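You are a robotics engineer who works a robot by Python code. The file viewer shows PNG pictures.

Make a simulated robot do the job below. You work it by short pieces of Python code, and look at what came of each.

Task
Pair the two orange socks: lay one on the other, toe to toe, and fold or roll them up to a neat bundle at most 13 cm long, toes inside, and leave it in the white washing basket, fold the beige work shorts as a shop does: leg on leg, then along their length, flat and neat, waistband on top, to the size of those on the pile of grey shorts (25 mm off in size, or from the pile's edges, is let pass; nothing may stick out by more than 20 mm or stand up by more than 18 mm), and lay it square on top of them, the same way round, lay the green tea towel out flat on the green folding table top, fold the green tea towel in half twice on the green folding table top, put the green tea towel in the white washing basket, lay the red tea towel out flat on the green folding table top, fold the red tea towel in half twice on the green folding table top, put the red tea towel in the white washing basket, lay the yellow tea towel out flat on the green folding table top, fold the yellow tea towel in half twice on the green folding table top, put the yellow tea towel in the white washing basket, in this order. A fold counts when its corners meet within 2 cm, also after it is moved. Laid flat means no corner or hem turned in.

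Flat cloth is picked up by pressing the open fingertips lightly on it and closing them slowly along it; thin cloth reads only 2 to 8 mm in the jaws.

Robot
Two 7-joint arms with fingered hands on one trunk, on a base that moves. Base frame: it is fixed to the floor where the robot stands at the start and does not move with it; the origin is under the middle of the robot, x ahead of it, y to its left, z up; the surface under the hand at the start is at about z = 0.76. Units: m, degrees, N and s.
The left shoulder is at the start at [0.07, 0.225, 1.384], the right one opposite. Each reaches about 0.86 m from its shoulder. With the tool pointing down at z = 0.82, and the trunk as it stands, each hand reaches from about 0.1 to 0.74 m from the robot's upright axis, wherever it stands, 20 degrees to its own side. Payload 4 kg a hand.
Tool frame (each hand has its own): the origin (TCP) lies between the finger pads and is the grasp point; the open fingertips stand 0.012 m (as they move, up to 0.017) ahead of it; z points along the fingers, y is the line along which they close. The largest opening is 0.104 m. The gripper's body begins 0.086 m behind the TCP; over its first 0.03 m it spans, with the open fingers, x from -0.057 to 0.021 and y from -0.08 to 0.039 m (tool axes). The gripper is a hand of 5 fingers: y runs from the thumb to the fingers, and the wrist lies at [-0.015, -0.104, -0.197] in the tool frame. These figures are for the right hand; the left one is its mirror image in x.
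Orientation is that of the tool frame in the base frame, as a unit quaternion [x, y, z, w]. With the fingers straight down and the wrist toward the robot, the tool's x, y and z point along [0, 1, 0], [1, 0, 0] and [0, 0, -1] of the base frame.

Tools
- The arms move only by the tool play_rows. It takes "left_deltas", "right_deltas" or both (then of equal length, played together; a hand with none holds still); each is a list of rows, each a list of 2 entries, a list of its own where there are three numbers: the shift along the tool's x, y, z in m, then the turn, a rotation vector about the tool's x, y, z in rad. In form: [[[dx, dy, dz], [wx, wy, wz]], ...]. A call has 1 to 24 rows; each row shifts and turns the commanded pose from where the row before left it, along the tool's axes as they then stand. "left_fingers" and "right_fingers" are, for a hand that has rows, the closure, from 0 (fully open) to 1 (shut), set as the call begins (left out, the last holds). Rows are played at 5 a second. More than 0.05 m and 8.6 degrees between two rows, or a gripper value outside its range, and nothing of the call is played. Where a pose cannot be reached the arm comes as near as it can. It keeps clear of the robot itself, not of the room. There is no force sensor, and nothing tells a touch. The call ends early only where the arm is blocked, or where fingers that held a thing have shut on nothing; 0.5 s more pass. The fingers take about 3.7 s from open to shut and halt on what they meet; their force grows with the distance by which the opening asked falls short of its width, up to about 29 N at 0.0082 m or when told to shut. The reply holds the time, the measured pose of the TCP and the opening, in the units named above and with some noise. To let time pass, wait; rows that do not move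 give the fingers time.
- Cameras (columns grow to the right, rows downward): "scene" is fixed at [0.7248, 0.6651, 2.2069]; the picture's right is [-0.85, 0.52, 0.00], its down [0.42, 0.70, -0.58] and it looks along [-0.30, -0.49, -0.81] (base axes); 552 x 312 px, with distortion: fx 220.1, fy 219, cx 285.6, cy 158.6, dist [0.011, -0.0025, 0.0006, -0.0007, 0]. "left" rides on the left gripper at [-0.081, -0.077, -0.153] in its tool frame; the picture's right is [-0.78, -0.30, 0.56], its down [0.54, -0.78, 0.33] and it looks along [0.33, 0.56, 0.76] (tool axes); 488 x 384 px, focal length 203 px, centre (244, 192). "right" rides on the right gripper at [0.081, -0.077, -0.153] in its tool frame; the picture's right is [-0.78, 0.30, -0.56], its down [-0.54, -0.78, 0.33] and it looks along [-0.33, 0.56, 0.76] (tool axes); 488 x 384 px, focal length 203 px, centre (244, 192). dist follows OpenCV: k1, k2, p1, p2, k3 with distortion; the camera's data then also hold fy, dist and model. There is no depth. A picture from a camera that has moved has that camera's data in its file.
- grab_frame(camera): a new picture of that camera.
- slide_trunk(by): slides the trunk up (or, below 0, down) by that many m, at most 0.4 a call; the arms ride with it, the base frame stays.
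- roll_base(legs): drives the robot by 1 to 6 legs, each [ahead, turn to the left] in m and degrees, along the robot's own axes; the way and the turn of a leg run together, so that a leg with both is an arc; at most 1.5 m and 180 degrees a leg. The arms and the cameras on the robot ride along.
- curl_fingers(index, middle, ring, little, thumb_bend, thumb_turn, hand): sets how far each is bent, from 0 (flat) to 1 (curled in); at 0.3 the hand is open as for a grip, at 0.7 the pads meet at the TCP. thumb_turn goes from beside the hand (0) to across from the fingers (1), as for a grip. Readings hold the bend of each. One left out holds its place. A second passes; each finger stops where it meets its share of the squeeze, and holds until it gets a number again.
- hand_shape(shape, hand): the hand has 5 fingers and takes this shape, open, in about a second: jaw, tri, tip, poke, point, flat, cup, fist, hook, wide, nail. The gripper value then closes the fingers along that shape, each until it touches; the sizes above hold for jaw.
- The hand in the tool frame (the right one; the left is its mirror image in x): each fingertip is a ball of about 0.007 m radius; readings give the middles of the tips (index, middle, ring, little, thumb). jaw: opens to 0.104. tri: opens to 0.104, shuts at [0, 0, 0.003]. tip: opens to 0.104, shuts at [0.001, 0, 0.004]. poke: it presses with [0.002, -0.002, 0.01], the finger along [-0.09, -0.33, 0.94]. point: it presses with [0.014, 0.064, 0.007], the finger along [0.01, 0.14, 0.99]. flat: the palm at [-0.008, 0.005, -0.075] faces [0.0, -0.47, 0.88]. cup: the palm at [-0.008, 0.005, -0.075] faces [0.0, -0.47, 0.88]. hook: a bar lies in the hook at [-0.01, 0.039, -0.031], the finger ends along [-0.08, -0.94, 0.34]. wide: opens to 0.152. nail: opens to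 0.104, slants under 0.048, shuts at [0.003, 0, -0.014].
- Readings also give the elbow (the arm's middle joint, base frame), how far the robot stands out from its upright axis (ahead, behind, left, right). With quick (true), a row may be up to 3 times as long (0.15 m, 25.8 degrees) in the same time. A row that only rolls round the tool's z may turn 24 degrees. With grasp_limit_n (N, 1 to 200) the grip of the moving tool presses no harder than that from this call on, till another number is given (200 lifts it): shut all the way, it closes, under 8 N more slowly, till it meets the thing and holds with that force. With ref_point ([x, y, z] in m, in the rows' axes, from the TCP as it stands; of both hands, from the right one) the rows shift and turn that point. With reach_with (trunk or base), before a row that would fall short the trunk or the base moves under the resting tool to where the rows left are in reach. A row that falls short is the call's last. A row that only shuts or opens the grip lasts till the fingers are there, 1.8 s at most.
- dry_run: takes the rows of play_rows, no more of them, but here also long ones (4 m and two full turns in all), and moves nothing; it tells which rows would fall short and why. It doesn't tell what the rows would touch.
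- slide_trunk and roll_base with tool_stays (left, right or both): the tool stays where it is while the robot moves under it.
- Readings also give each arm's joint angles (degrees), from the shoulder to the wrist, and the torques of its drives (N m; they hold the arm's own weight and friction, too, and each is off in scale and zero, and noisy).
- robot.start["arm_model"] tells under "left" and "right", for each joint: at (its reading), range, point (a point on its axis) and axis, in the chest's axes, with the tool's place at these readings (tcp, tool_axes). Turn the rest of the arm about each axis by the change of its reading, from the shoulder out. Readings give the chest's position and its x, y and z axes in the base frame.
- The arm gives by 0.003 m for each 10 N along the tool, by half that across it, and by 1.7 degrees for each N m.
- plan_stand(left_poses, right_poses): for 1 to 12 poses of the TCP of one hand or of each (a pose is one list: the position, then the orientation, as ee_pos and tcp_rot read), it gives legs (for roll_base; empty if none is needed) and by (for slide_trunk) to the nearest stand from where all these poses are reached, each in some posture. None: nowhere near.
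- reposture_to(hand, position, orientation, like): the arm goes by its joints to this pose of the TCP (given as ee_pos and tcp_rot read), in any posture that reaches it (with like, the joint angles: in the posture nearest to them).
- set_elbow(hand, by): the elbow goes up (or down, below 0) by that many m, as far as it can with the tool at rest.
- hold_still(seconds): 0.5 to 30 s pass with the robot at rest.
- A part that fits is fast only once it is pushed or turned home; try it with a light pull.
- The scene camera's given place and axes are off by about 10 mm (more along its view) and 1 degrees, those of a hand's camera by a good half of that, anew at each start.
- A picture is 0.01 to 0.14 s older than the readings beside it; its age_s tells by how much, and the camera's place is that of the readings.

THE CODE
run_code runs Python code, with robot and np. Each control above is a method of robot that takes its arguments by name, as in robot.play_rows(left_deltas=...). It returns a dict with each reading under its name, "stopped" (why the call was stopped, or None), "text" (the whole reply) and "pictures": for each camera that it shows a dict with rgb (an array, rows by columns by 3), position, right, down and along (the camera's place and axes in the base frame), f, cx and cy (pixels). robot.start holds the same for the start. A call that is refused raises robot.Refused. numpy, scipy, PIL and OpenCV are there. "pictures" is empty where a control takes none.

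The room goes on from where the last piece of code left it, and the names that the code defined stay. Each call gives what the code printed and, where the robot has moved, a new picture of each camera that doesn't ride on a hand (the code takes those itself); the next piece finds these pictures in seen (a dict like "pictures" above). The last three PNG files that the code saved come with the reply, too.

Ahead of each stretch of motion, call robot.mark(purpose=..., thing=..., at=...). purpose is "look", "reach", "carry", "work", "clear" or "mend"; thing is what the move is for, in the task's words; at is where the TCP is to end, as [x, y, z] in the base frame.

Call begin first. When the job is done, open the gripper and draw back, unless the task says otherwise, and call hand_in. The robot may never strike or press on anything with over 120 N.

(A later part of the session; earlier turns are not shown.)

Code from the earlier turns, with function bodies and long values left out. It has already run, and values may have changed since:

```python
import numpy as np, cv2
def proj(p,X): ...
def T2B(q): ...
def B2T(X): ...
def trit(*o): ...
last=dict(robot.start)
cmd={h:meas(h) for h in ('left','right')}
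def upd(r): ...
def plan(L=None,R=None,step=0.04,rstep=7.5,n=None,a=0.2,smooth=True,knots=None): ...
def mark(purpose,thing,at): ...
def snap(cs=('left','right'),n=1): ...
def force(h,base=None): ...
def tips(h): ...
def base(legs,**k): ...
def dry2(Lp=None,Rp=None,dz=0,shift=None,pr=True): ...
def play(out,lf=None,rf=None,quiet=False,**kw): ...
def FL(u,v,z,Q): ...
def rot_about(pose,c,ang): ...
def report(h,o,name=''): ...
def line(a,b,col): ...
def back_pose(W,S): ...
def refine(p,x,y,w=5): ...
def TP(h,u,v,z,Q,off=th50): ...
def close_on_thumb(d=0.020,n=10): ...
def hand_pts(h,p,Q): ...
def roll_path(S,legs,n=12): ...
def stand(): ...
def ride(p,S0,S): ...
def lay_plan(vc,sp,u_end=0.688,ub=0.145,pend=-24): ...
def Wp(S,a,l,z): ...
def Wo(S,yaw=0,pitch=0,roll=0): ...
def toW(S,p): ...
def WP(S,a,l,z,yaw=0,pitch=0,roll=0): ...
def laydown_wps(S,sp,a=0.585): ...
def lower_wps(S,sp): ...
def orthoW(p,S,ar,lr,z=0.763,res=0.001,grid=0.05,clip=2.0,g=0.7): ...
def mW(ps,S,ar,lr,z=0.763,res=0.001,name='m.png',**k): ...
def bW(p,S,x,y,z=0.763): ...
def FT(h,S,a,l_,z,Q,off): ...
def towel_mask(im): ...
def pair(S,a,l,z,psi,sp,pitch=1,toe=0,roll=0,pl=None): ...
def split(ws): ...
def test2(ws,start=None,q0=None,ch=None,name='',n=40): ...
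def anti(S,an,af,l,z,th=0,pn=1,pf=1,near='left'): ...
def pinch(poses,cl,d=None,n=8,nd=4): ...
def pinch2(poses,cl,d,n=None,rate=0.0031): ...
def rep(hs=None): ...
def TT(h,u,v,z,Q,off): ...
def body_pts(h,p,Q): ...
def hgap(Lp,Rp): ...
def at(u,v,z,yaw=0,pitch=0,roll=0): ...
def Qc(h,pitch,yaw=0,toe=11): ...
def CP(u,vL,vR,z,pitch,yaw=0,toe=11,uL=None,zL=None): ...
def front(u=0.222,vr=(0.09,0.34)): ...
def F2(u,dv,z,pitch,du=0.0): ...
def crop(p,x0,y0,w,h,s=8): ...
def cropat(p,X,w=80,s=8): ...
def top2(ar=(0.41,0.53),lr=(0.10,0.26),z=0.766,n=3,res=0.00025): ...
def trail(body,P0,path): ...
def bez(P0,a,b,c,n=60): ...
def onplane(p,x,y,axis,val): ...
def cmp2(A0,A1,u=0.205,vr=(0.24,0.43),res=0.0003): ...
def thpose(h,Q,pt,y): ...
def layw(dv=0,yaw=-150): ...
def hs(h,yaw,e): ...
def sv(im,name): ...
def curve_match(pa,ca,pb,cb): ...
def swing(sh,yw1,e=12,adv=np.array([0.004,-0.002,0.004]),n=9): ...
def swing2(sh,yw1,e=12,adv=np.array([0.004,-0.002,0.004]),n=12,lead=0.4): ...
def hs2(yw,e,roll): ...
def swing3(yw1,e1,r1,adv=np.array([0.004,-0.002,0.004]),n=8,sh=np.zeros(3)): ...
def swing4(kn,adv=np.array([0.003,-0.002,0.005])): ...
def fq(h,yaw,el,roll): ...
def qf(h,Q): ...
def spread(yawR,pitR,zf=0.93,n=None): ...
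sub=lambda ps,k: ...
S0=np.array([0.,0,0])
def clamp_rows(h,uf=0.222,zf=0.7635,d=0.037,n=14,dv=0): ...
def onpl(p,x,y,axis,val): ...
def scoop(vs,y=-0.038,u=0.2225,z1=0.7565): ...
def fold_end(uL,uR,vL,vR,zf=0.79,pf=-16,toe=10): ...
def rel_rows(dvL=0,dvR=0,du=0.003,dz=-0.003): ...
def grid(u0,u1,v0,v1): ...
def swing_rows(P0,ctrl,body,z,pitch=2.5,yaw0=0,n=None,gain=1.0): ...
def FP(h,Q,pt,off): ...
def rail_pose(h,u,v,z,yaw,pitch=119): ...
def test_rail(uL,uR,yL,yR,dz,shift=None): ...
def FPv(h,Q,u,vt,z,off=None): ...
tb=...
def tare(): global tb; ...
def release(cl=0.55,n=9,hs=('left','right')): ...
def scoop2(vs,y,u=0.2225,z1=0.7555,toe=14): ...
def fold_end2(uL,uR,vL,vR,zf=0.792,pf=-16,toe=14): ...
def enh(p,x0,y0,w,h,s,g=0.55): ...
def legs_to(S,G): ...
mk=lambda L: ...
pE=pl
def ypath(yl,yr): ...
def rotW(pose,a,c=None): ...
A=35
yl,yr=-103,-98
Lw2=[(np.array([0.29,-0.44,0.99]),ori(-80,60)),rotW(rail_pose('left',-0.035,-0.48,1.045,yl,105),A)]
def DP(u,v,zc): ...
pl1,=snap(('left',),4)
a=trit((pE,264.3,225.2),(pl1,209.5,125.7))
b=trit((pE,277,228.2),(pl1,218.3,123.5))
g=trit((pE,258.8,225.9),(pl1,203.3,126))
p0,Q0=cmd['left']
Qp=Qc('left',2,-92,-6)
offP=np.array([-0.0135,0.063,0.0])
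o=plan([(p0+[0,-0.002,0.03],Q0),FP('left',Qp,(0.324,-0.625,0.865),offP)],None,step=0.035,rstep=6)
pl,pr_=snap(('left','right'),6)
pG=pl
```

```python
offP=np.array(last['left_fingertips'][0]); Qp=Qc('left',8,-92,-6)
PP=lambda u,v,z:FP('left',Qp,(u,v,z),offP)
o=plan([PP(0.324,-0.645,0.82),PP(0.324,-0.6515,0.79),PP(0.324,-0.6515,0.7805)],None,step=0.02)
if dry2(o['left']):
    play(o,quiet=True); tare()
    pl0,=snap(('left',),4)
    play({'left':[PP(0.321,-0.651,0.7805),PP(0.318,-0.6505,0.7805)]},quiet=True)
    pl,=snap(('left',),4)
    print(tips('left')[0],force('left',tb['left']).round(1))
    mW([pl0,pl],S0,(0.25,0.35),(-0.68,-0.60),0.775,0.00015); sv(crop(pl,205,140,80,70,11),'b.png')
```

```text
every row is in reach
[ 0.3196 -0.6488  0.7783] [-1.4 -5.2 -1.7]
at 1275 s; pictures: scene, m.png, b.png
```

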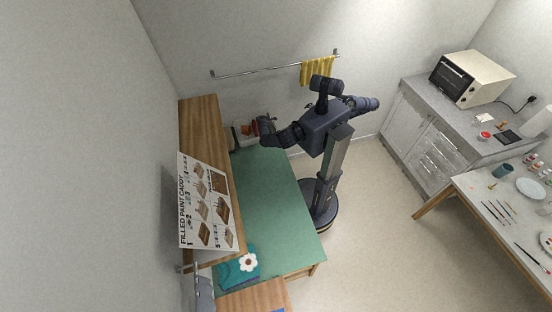

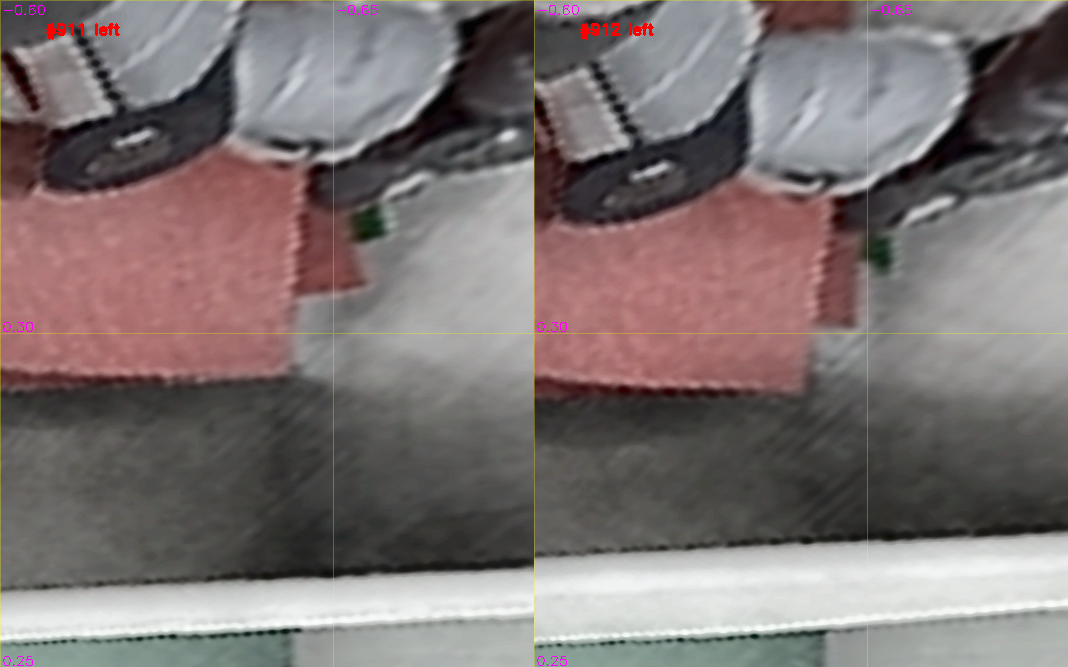

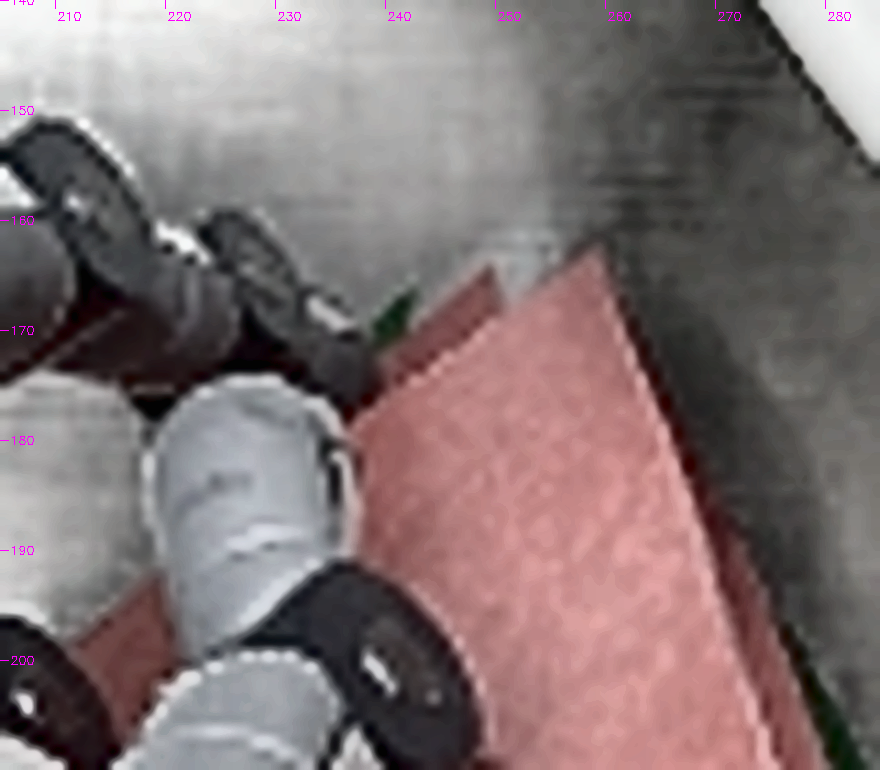

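```python
seq=[PP(0.315,-0.650,0.7805),PP(0.315,-0.649,0.789),PP(0.315,-0.646,0.805),PP(0.315,-0.638,0.83),PP(0.316,-0.63,0.85)]
if dry2(seq): play({'left':seq},quiet=True)
pl,=snap(('left',),8); pH=pl
mW([pG,pl],S0,(0.25,0.37),(-0.68,-0.58),0.775,0.00017); sv(crop(pl,240,150,70,60,13),'b.png')
```

```text
every row is in reach
at 1276 s; pictures: scene, m.png, b.png
```

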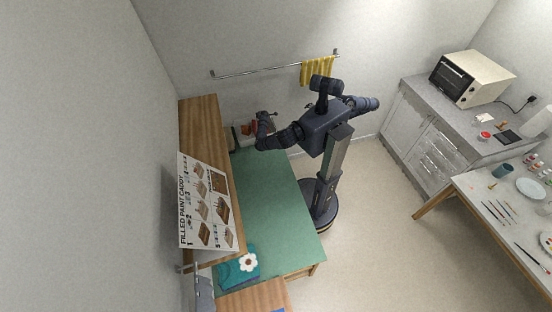

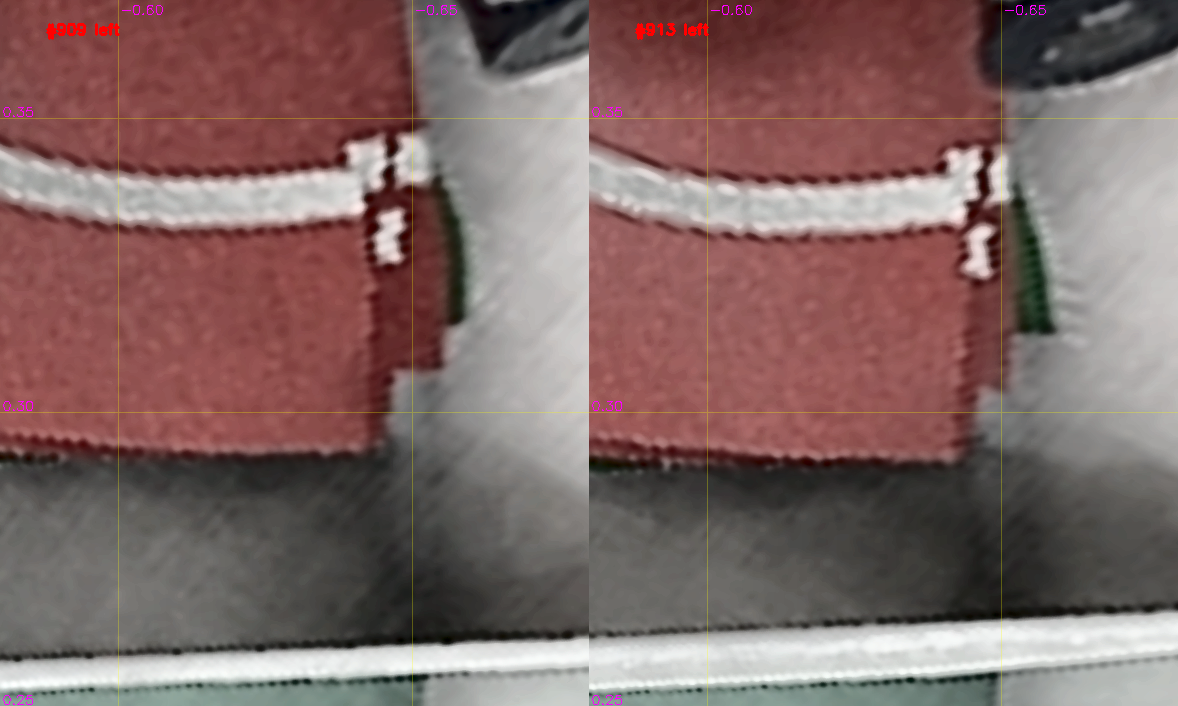

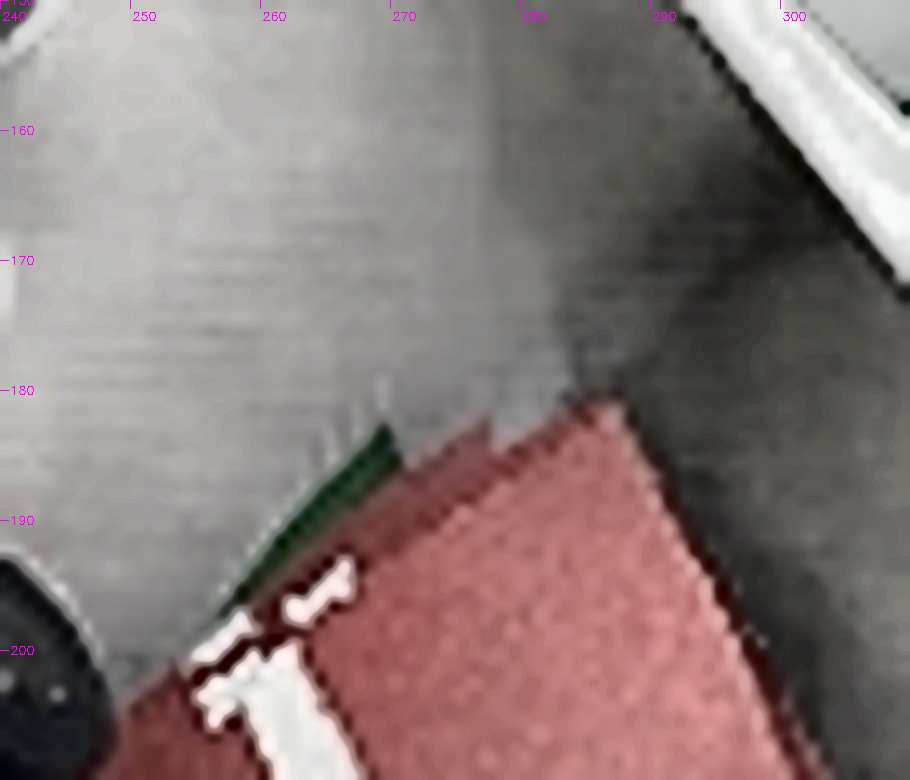

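```python
o=plan([PP(0.309,-0.622,0.805),PP(0.308,-0.620,0.7825)],None,step=0.02)
mark('mend','red tea towel',PP(0.317,-0.627,0.7825)[0])
if dry2(o['left']):
    play({'left':o['left']+[PP(0.311,-0.6223,0.7825),PP(0.314,-0.6246,0.7825),PP(0.317,-0.627,0.7825)]},quiet=True)
    pl,=snap(('left',),4)
    print(tips('left')[0])
    mW([pl],S0,(0.25,0.37),(-0.68,-0.58),0.775,0.00017); sv(crop(pl,205,135,80,70,11),'b.png')
```

```text
every row is in reach
[ 0.316  -0.6282  0.7803]
at 1278 s; pictures: scene, m.png, b.png
```

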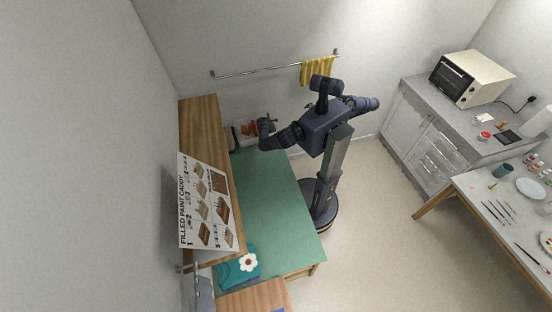

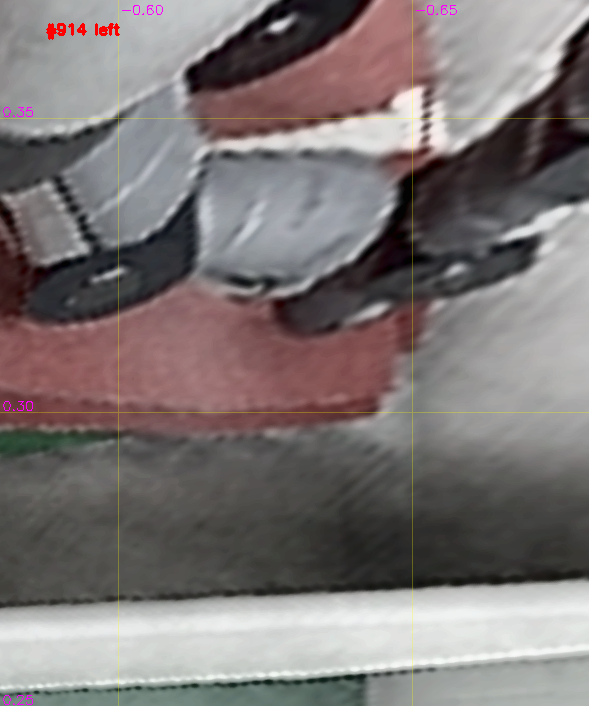

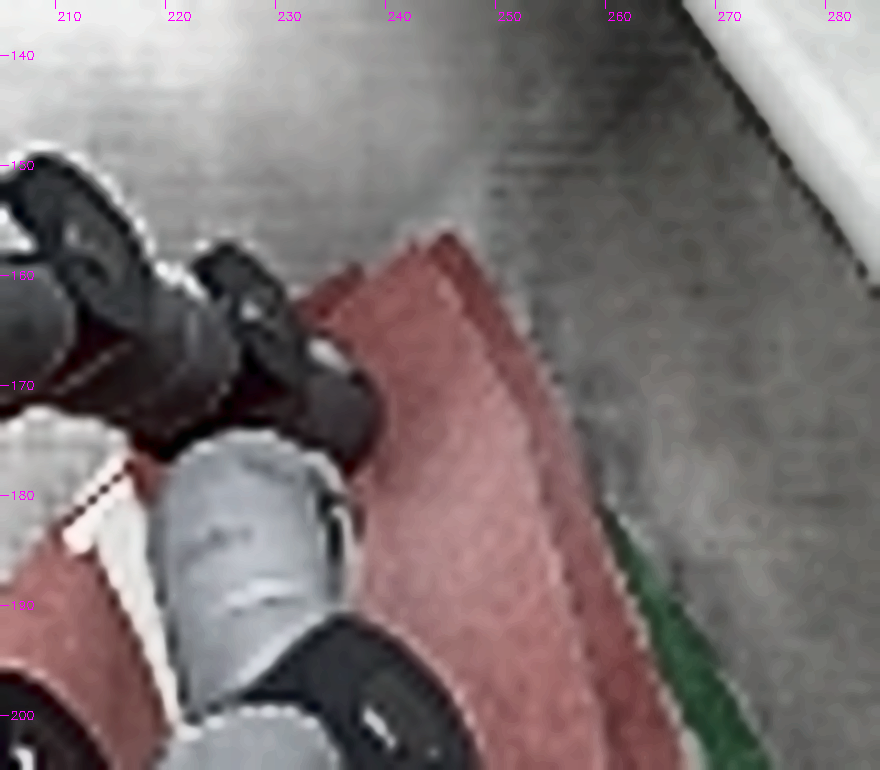

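```python
mark('clear','red tea towel',PP(0.315,-0.60,0.875)[0])
seq=[PP(0.317,-0.627,0.79),PP(0.317,-0.625,0.81),PP(0.316,-0.618,0.84),PP(0.315,-0.608,0.862),PP(0.315,-0.60,0.875)]
if dry2(seq): play({'left':seq},quiet=True)
pl,=snap(('left',),8); pI=pl
mW([pl],S0,(0.25,0.45),(-0.68,-0.42),0.776,0.00025); sv(crop(pl,235,145,70,60,13),'b.png')
```

```text
every row is in reach
at 1280 s; pictures: scene, m.png, b.png
```

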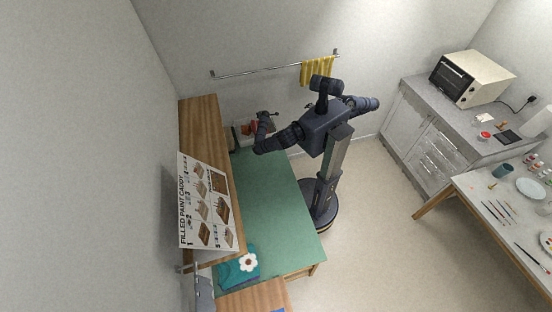

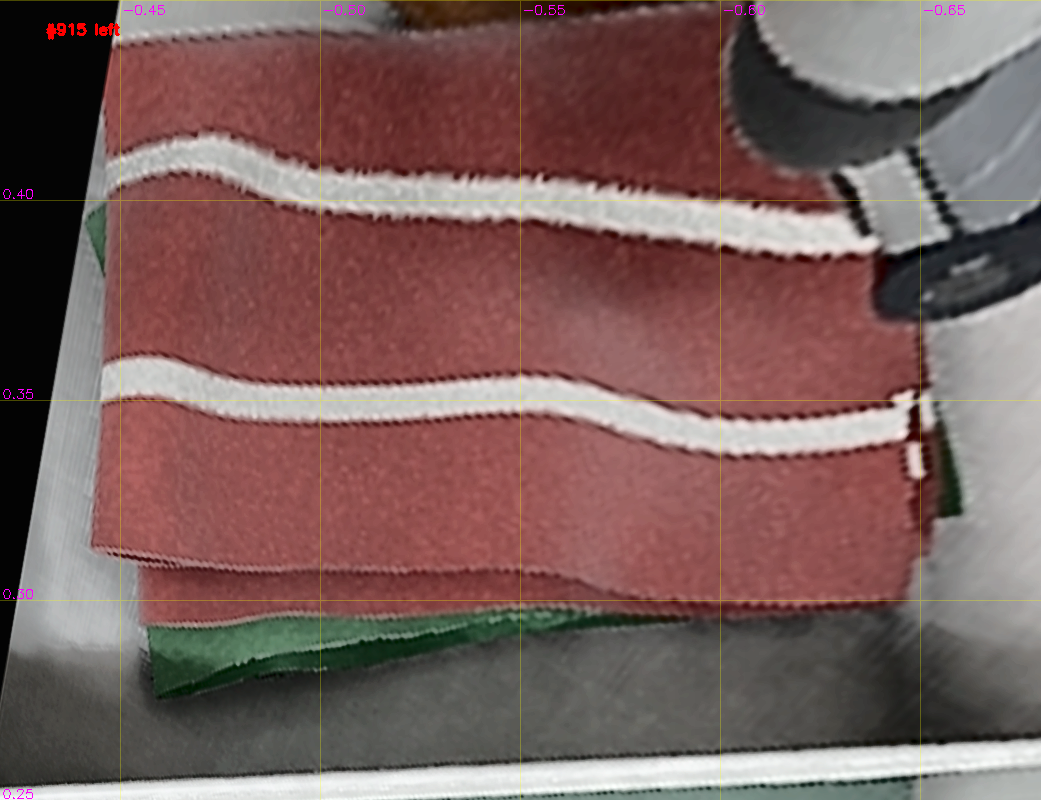

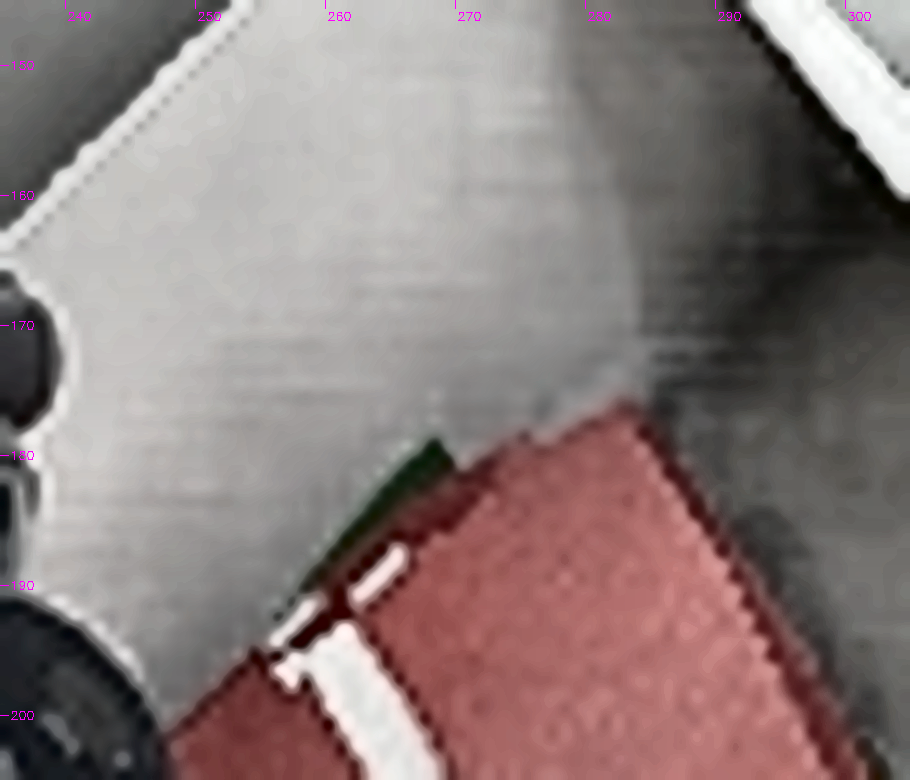

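```python
mark('reach','yellow tea towel',(-0.037,-0.555,1.10))
Lw=[(np.array([0.30,-0.485,0.935]),Qc('left',24,-90,0))]
Rw=[rotW(rail_pose('right',-0.235,-0.40,1.03,yr,92),A)]
o1=plan(Lw+Lw2,Rw,step=0.04,rstep=7.5); print(len(o1['left']),hgap(o1['left'],o1['right']))
if dry2(o1['left'],o1['right']):
    play(o1,rf=0.5)
    r=upd(robot.hand_shape(shape='jaw',hand='left'))
    base([[0,-A]])
pl,pr_=snap(('left','right'),4); pY1,pY2=pl,pr_
sv(enh(pl,0,0,488,384,2,0.9),'a.png'); sv(enh(pr_,0,0,488,384,2,0.9),'b.png')
```

```text
17 0.055649795707433315
   every row is in reach
left T [ 0.2775 -0.4369  1.0757] ypr [ 109.9   75.  -178.1] err mm [ 0.6 -1.2  0.1] gap 0.096 elbow [ 0.376 -0.008  0.963] q [11.8, 10.8, -51.4, 87.2, -133.2, -70.7, 124.7]
right T [ 0.0701 -0.4923  1.0618] ypr [ 113.2   88.1 -176. ] err mm [ 0.5 -0.7 -0.6] gap 0.0512 elbow [-0.305 -0.199  1.025] q [2.4, 41.5, -45.4, 108.5, -115.6, -61.6, 134.6]
 t 1283.6 base [0.0765, 0.017, -84.6] chest [0.0695 0.0386 1.2802] stopped None
left T [-0.0339 -0.4703  1.0752] ypr [  74.7   75.1 -177.9] err mm [0. 0. 0.] gap 0.1034 elbow [ 0.293 -0.176  0.963] q [11.8, 10.8, -51.4, 87.1, -133.2, -70.7, 124.7]
right T [-0.2361 -0.396   1.0622] ypr [  80.4   88.2 -178.3] err mm [0. 0. 0.] gap 0.0514 elbow [-0.374  0.061  1.025] q [2.4, 41.6, -45.4, 108.6, -115.4, -61.5, 134.6]
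 t 1286.7 base [0.0761, 0.0216, -119.6] chest [0.0697 0.0382 1.2802] stopped None
base T [0.0684 0.0397] -105.3
at 1287 s; pictures: scene, a.png, b.png
```

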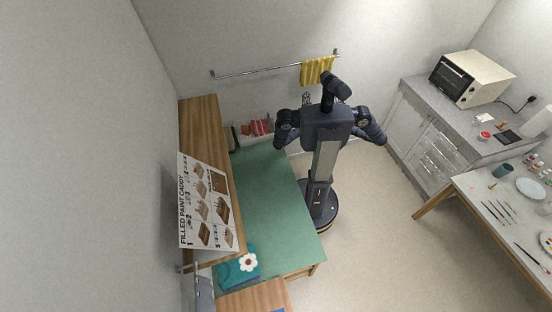

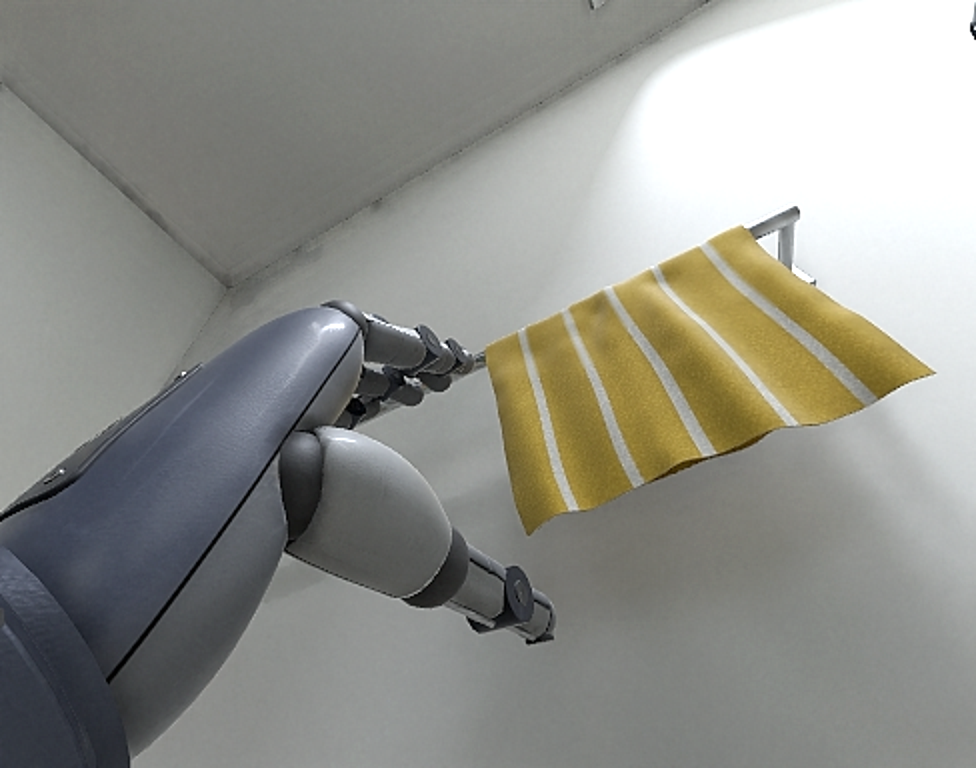

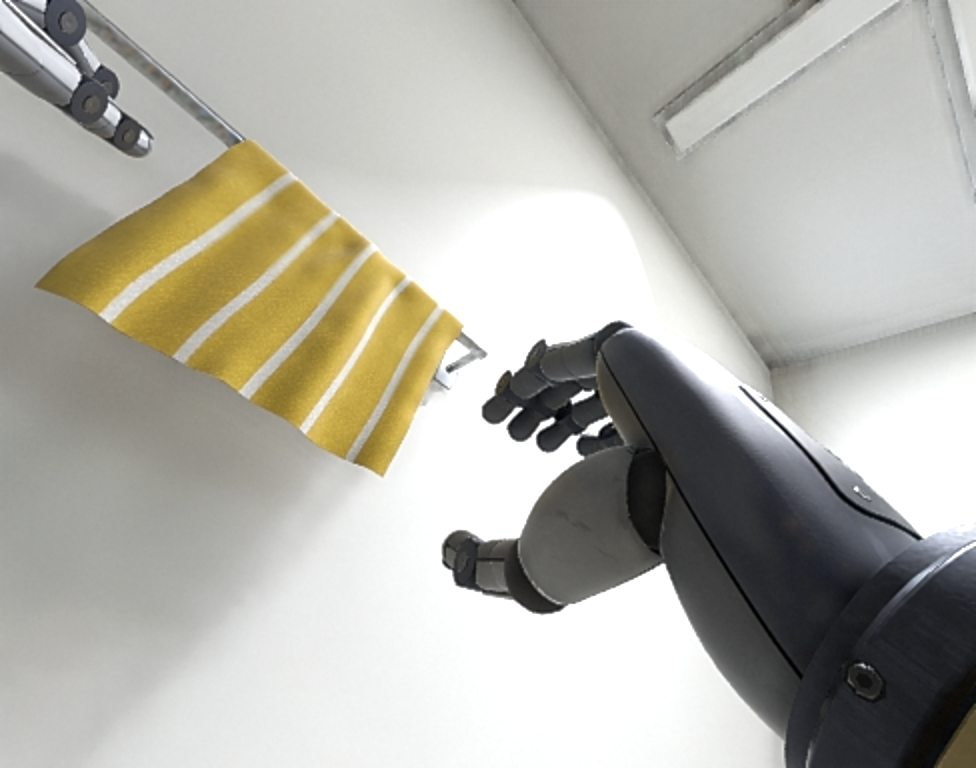

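```python
pts={'cL':((528.5,535),(35,286)),'s1':((573,511),(106,319)),'s2':((638,486),(180,360)),'s3':((709,456),(246,396)),'s4':((791,425),(305,432)),'s5':((870,403),(350,459)),'cR':((935,373),(383,476)),'topL':((486,347),(247,140)),'topR':((742,226),(462,326))}
for k,(a,b) in pts.items(): print(k,trit((pY1,a[0]/2-.5,a[1]/2-.5),(pY2,b[0]/2-.5,b[1]/2-.5)))
sv(crop(pY1,250,170,130,110,7),'a.png'); sv(crop(pY1,360,160,120,90,8),'b.png')
```

```text
cL (array([-0.0199, -0.5745,  1.0931]), [0.0022, 0.0022])
s1 (array([-0.0515, -0.5797,  1.1003]), [0.0031, 0.0031])
s2 (array([-0.095 , -0.5884,  1.1058]), [0.0031, 0.0031])
s3 (array([-0.142 , -0.5889,  1.1087]), [0.0032, 0.0032])
s4 (array([-0.192 , -0.589 ,  1.1091]), [0.0036, 0.0036])
s5 (array([-0.24  , -0.6022,  1.1133]), [0.0025, 0.0025])
cR (array([-0.2705, -0.5909,  1.1113]), [0.0022, 0.0022])
topL (array([-0.0196, -0.5674,  1.2842]), [0.0016, 0.0016])
topR (array([-0.2739, -0.5814,  1.3058]), [0.0014, 0.0014])
at 1287 s; pictures: a.png, b.png
```

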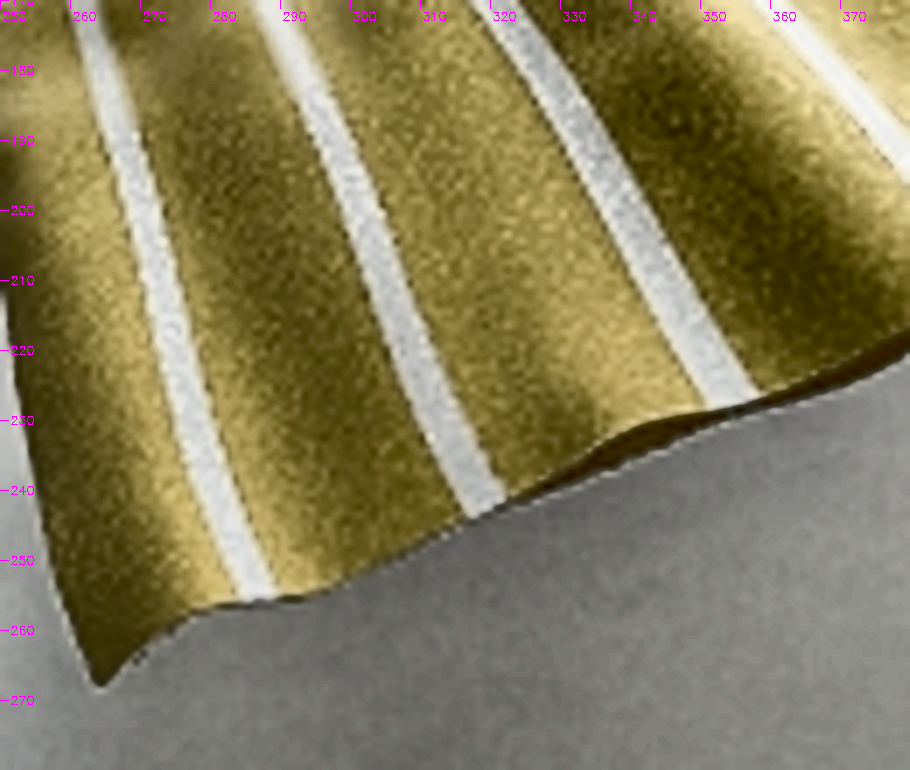

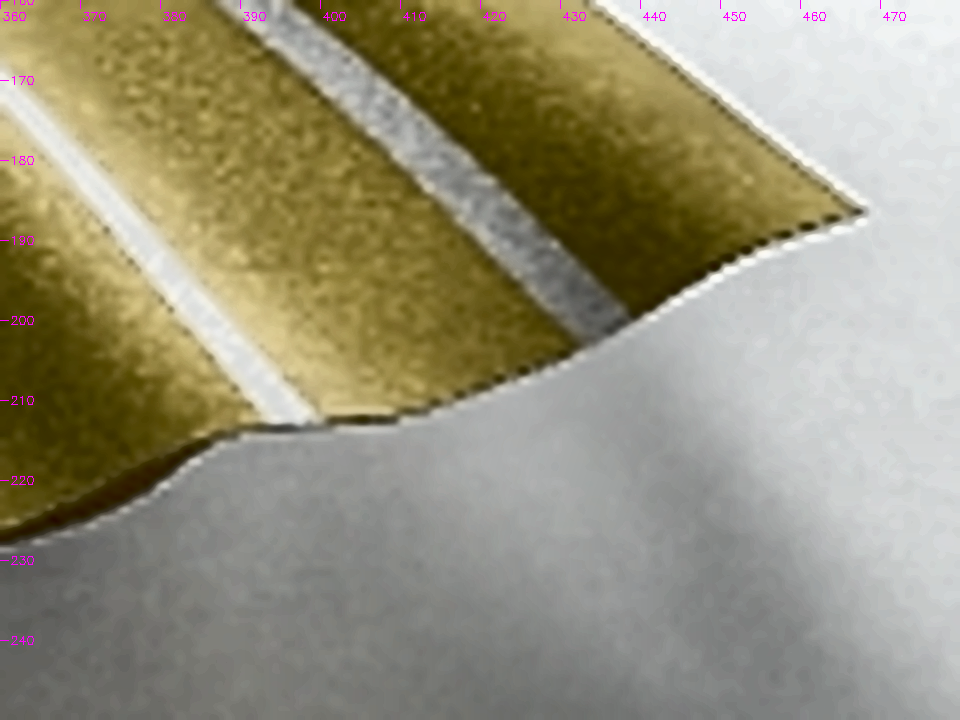

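```python
o=plan([rail_pose('left',-0.038,-0.555,1.07,yl)],[rail_pose('right',-0.245,-0.50,1.06,yr,110),rail_pose('right',-0.252,-0.56,1.08,yr)],n=10)
print(len(o['left']),hgap(o['left'],o['right']))
if dry2(o['left'],o['right']): play(o,lf=0.5)
pl,pr_=snap(('left','right'),4); pY3,pY4=pl,pr_
sv(enh(pl,150,60,338,280,3,0.9),'a.png'); sv(enh(pr_,0,60,338,280,3,0.9),'b.png'); print(last['left_fingertips'],last['right_fingertips'])
```

```text
10 0.01662388972732786
   every row is in reach
left T [-0.0344 -0.5367  1.0973] ypr [ 77.1  61.  179.9] err mm [-0.5  0.4  0.3] gap 0.052 elbow [ 0.26  -0.262  0.999] q [29.4, 9.3, -57.1, 64.9, -132.6, -86.5, 134.9]
right T [-0.2501 -0.5419  1.1067] ypr [  81.9   61.1 -179.5] err mm [-0.7 -0.1 -0.3] gap 0.0514 elbow [-0.302 -0.131  1.025] q [34.6, 18.4, -51.0, 57.3, -132.7, -84.2, 160.2]
 t 1289.8 base [0.0761, 0.0216, -119.5] chest [0.0694 0.0384 1.2798] stopped None
[[-0.0052, 0.0333, 0.0038], [0.0102, 0.0324, 0.0042], [0.0283, 0.0339, 0.0004], [0.0428, 0.0358, -0.0118], [0.0007, -0.034, 0.0032]] [[0.0055, 0.0336, 0.0037], [-0.0113, 0.0333, 0.004], [-0.0275, 0.0343, 0.0002], [-0.0427, 0.0358, -0.013], [0.0004, -0.0335, 0.0031]]
at 1290 s; pictures: scene, a.png, b.png
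```

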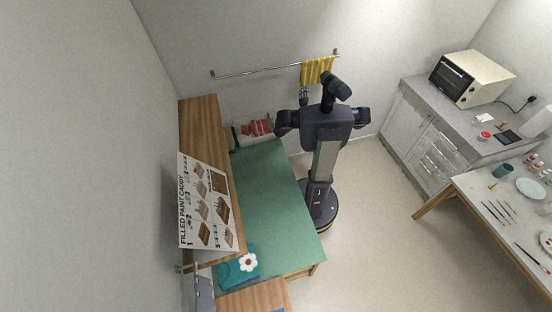

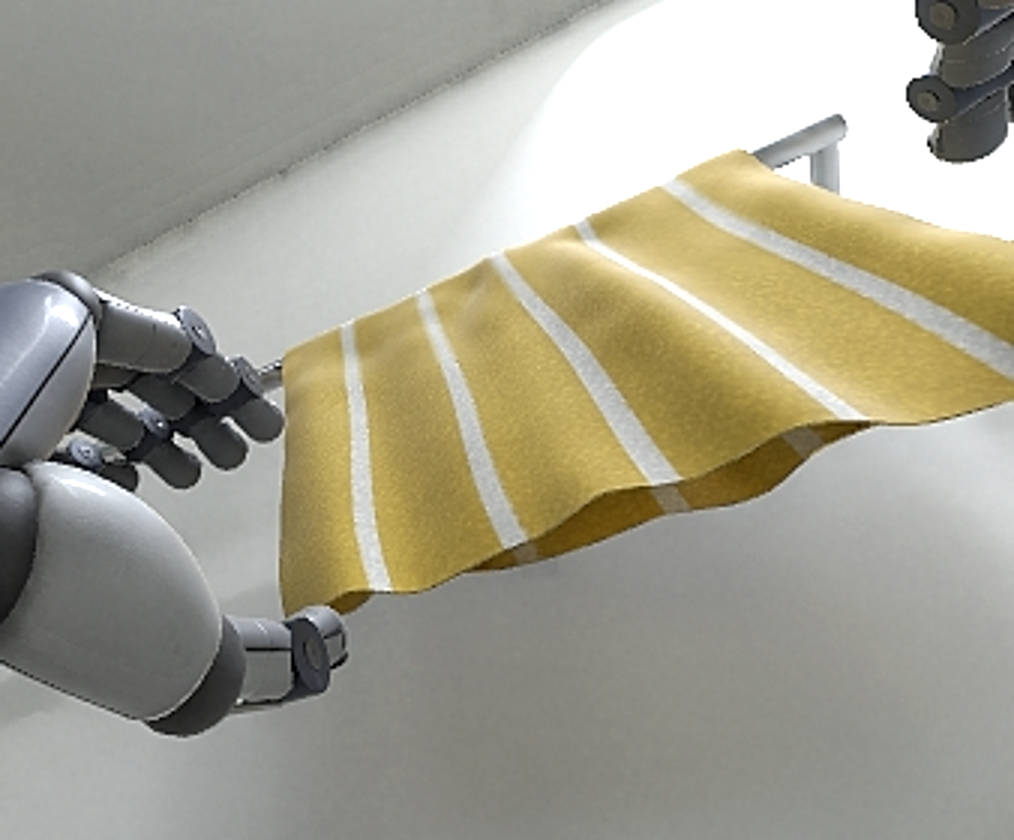

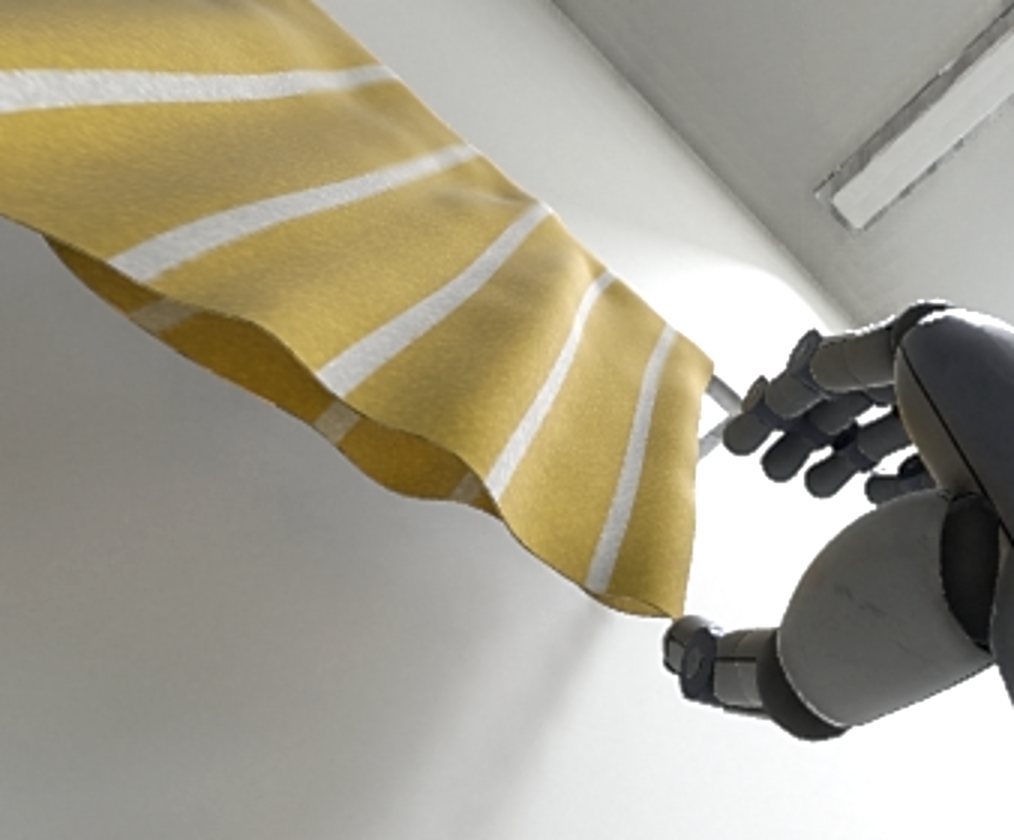

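```python
L3=lambda x,y:(pY3,150+x/3-.5,60+y/3-.5); R4=lambda x,y:(pY4,x/3-.5,60+y/3-.5)
L1=lambda x,y:(pY1,x/2-.5,y/2-.5); R2=lambda x,y:(pY2,x/2-.5,y/2-.5)
print('s1 LL',trit(L1(573,511),L3(381,592)))
print('s2 LL',trit(L1(638,486),L3(518,543)),'LR',trit(L3(518,543),R4(123,270)),'RR',trit(R2(180,360),R4(123,270)))
print('s3 LL',trit(L1(709,456),L3(664,483)),'LR',trit(L3(664,483),R4(329,388)),'RR',trit(R2(246,396),R4(329,388)))
print('s4 LR',trit(L3(855,420),R4(492,495)),'RR',trit(R2(305,432),R4(492,495)))
print('s5 RR',trit(R2(350,459),R4(596,593)),'cR RR',trit(R2(383,476),R4(683,620)))
print('back s2',trit(L3(528,560),R4(145,326)),'back s3',trit(L3(678,511),R4(329,438)),'back s4',trit(L3(812,455),R4(460,500)))
sv(crop(pY3,230,225,80,60,12),'a.png'); sv(crop(pY4,170,225,80,60,12),'b.png')
```

```text
s1 LL (array([-0.0484, -0.5837,  1.1045]), [0.0002, 0.0002])
s2 LL (array([-0.0933, -0.5813,  1.1043]), [0.0008, 0.0008]) LR (array([-0.094 , -0.5871,  1.1077]), [0.0015, 0.0015]) RR (array([-0.0973, -0.582 ,  1.1009]), [0.001, 0.001])
s3 LL (array([-0.1372, -0.576 ,  1.1041]), [0.0001, 0.0001]) LR (array([-0.1413, -0.5902,  1.1161]), [0.0011, 0.0011]) RR (array([-0.1431, -0.5785,  1.1023]), [0.0008, 0.0008])
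s4 LR (array([-0.1948, -0.591 ,  1.1175]), [0.0008, 0.0008]) RR (array([-0.1913, -0.5775,  1.102 ]), [0.0007, 0.0007])
s5 RR (array([-0.2385, -0.5914,  1.107 ]), [0.0007, 0.0007]) cR RR (array([-0.2662, -0.5785,  1.1048]), [0.0001, 0.0001])
back s2 (array([-0.0953, -0.6194,  1.128 ]), [0.0015, 0.0015]) back s3 (array([-0.149 , -0.6223,  1.132 ]), [0.0011, 0.0011]) back s4 (array([-0.1928, -0.6164,  1.1336]), [0.0002, 0.0002])
at 1290 s; pictures: a.png, b.png
```

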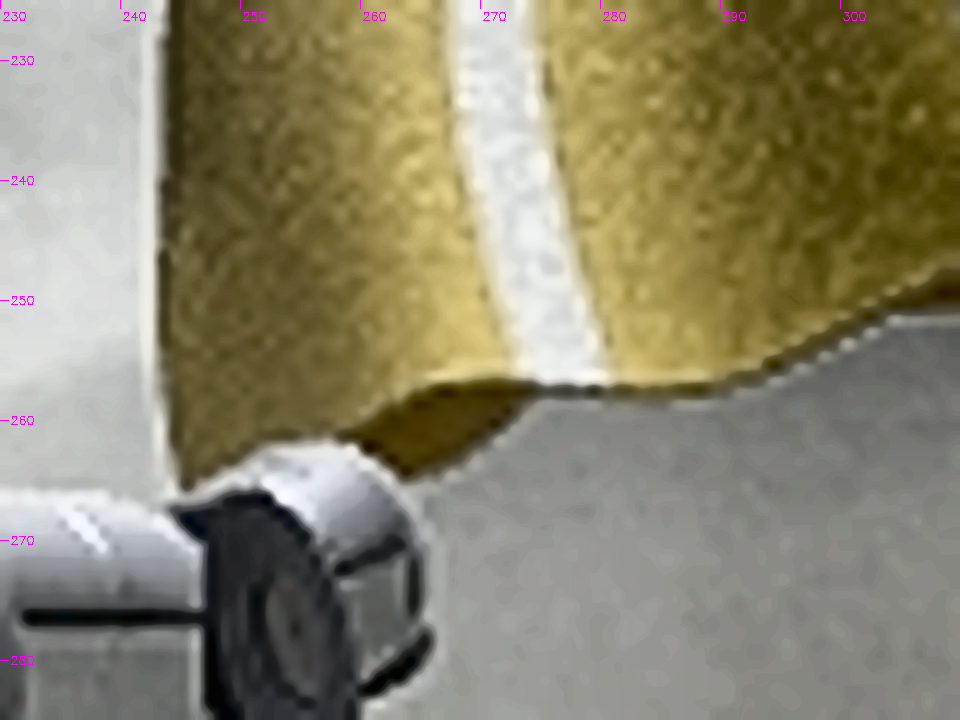

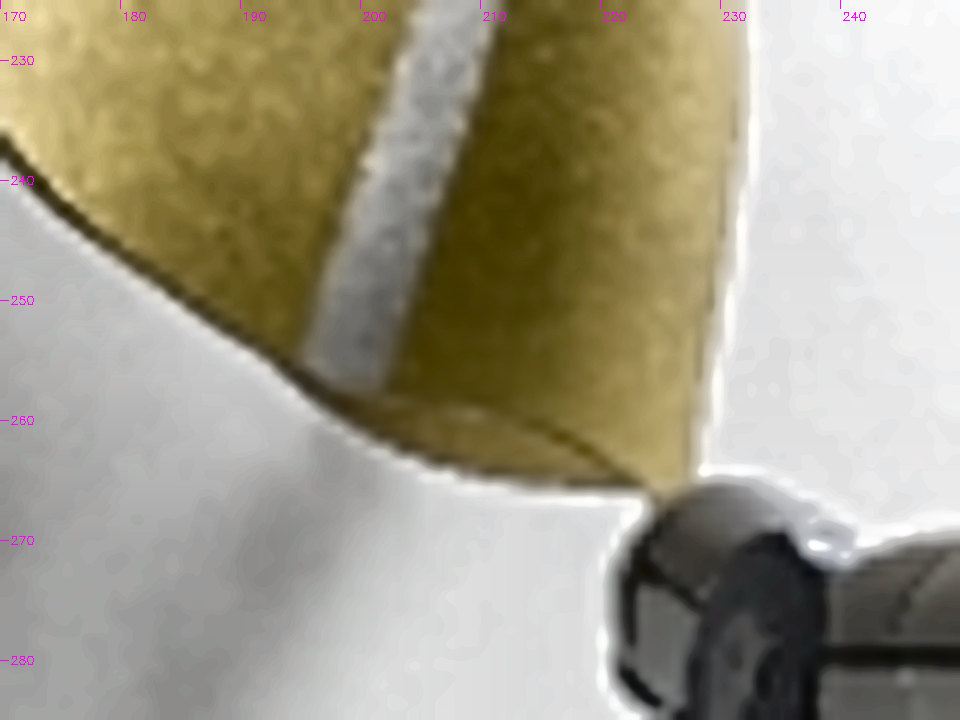

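```python
mark('reach','yellow tea towel',rail_pose('left',-0.034,-0.594,1.116,yl)[0])
o=plan([rail_pose('left',-0.034,-0.592,1.087,yl),rail_pose('left',-0.034,-0.595,1.100,yl),rail_pose('left',-0.034,-0.594,1.116,yl)],[rail_pose('right',-0.250,-0.595,1.089,yr),rail_pose('right',-0.250,-0.598,1.102,yr),rail_pose('right',-0.250,-0.597,1.118,yr)],n=8,smooth=False)
print(hgap(o['left'],o['right']))
if dry2(o['left'],o['right']): play(o,quiet=True)
pl,pr_=snap(('left','right'),4)
sv(enh(pl,160,160,200,170,4,0.9),'a.png'); sv(enh(pr_,128,160,200,170,4,0.9),'b.png')
```

```text
0.04233488848315222
   every row is in reach
at 1292 s; pictures: scene, a.png, b.png
```

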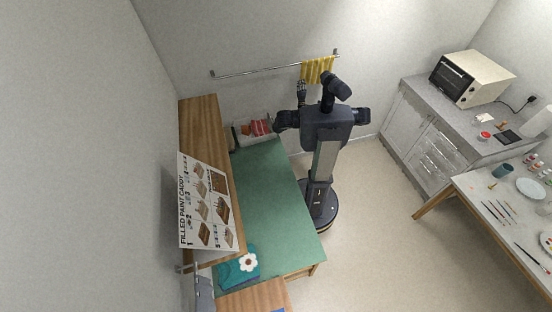

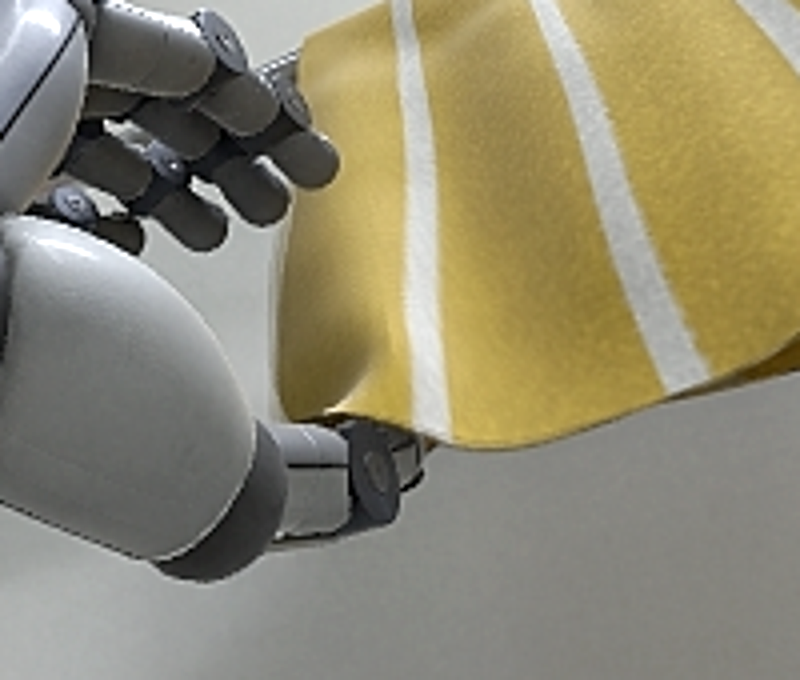

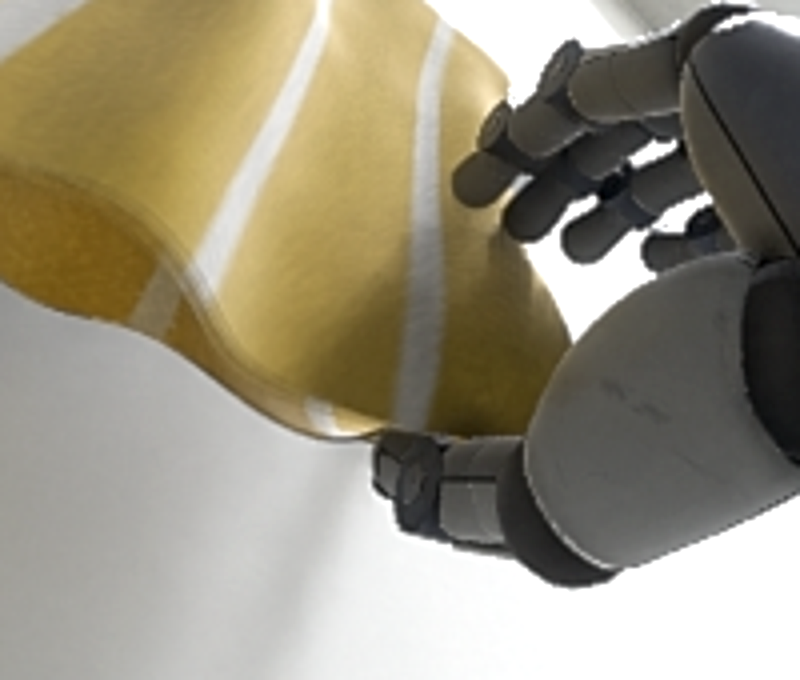

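```python
pl,pr_=snap(('left','right'),8)
sv(crop(pr_,180,230,100,70,10),'a.png'); sv(enh(pl,300,100,188,200,4,0.8),'b.png'); sv(crop(pl,220,235,80,60,12),'c.png')
print(tips('left')[[0,4]],tips('right')[[0,4]], proj(pr_,T2B(tips('right')[4])))
```

```text
[[-0.032  -0.5626  1.1741]
 [-0.0333 -0.5951  1.1149]] [[-0.2403 -0.5662  1.1764]
 [-0.2499 -0.5972  1.1174]] [228.4786 273.302 ]
at 1293 s; pictures: a.png, b.png, c.png
```

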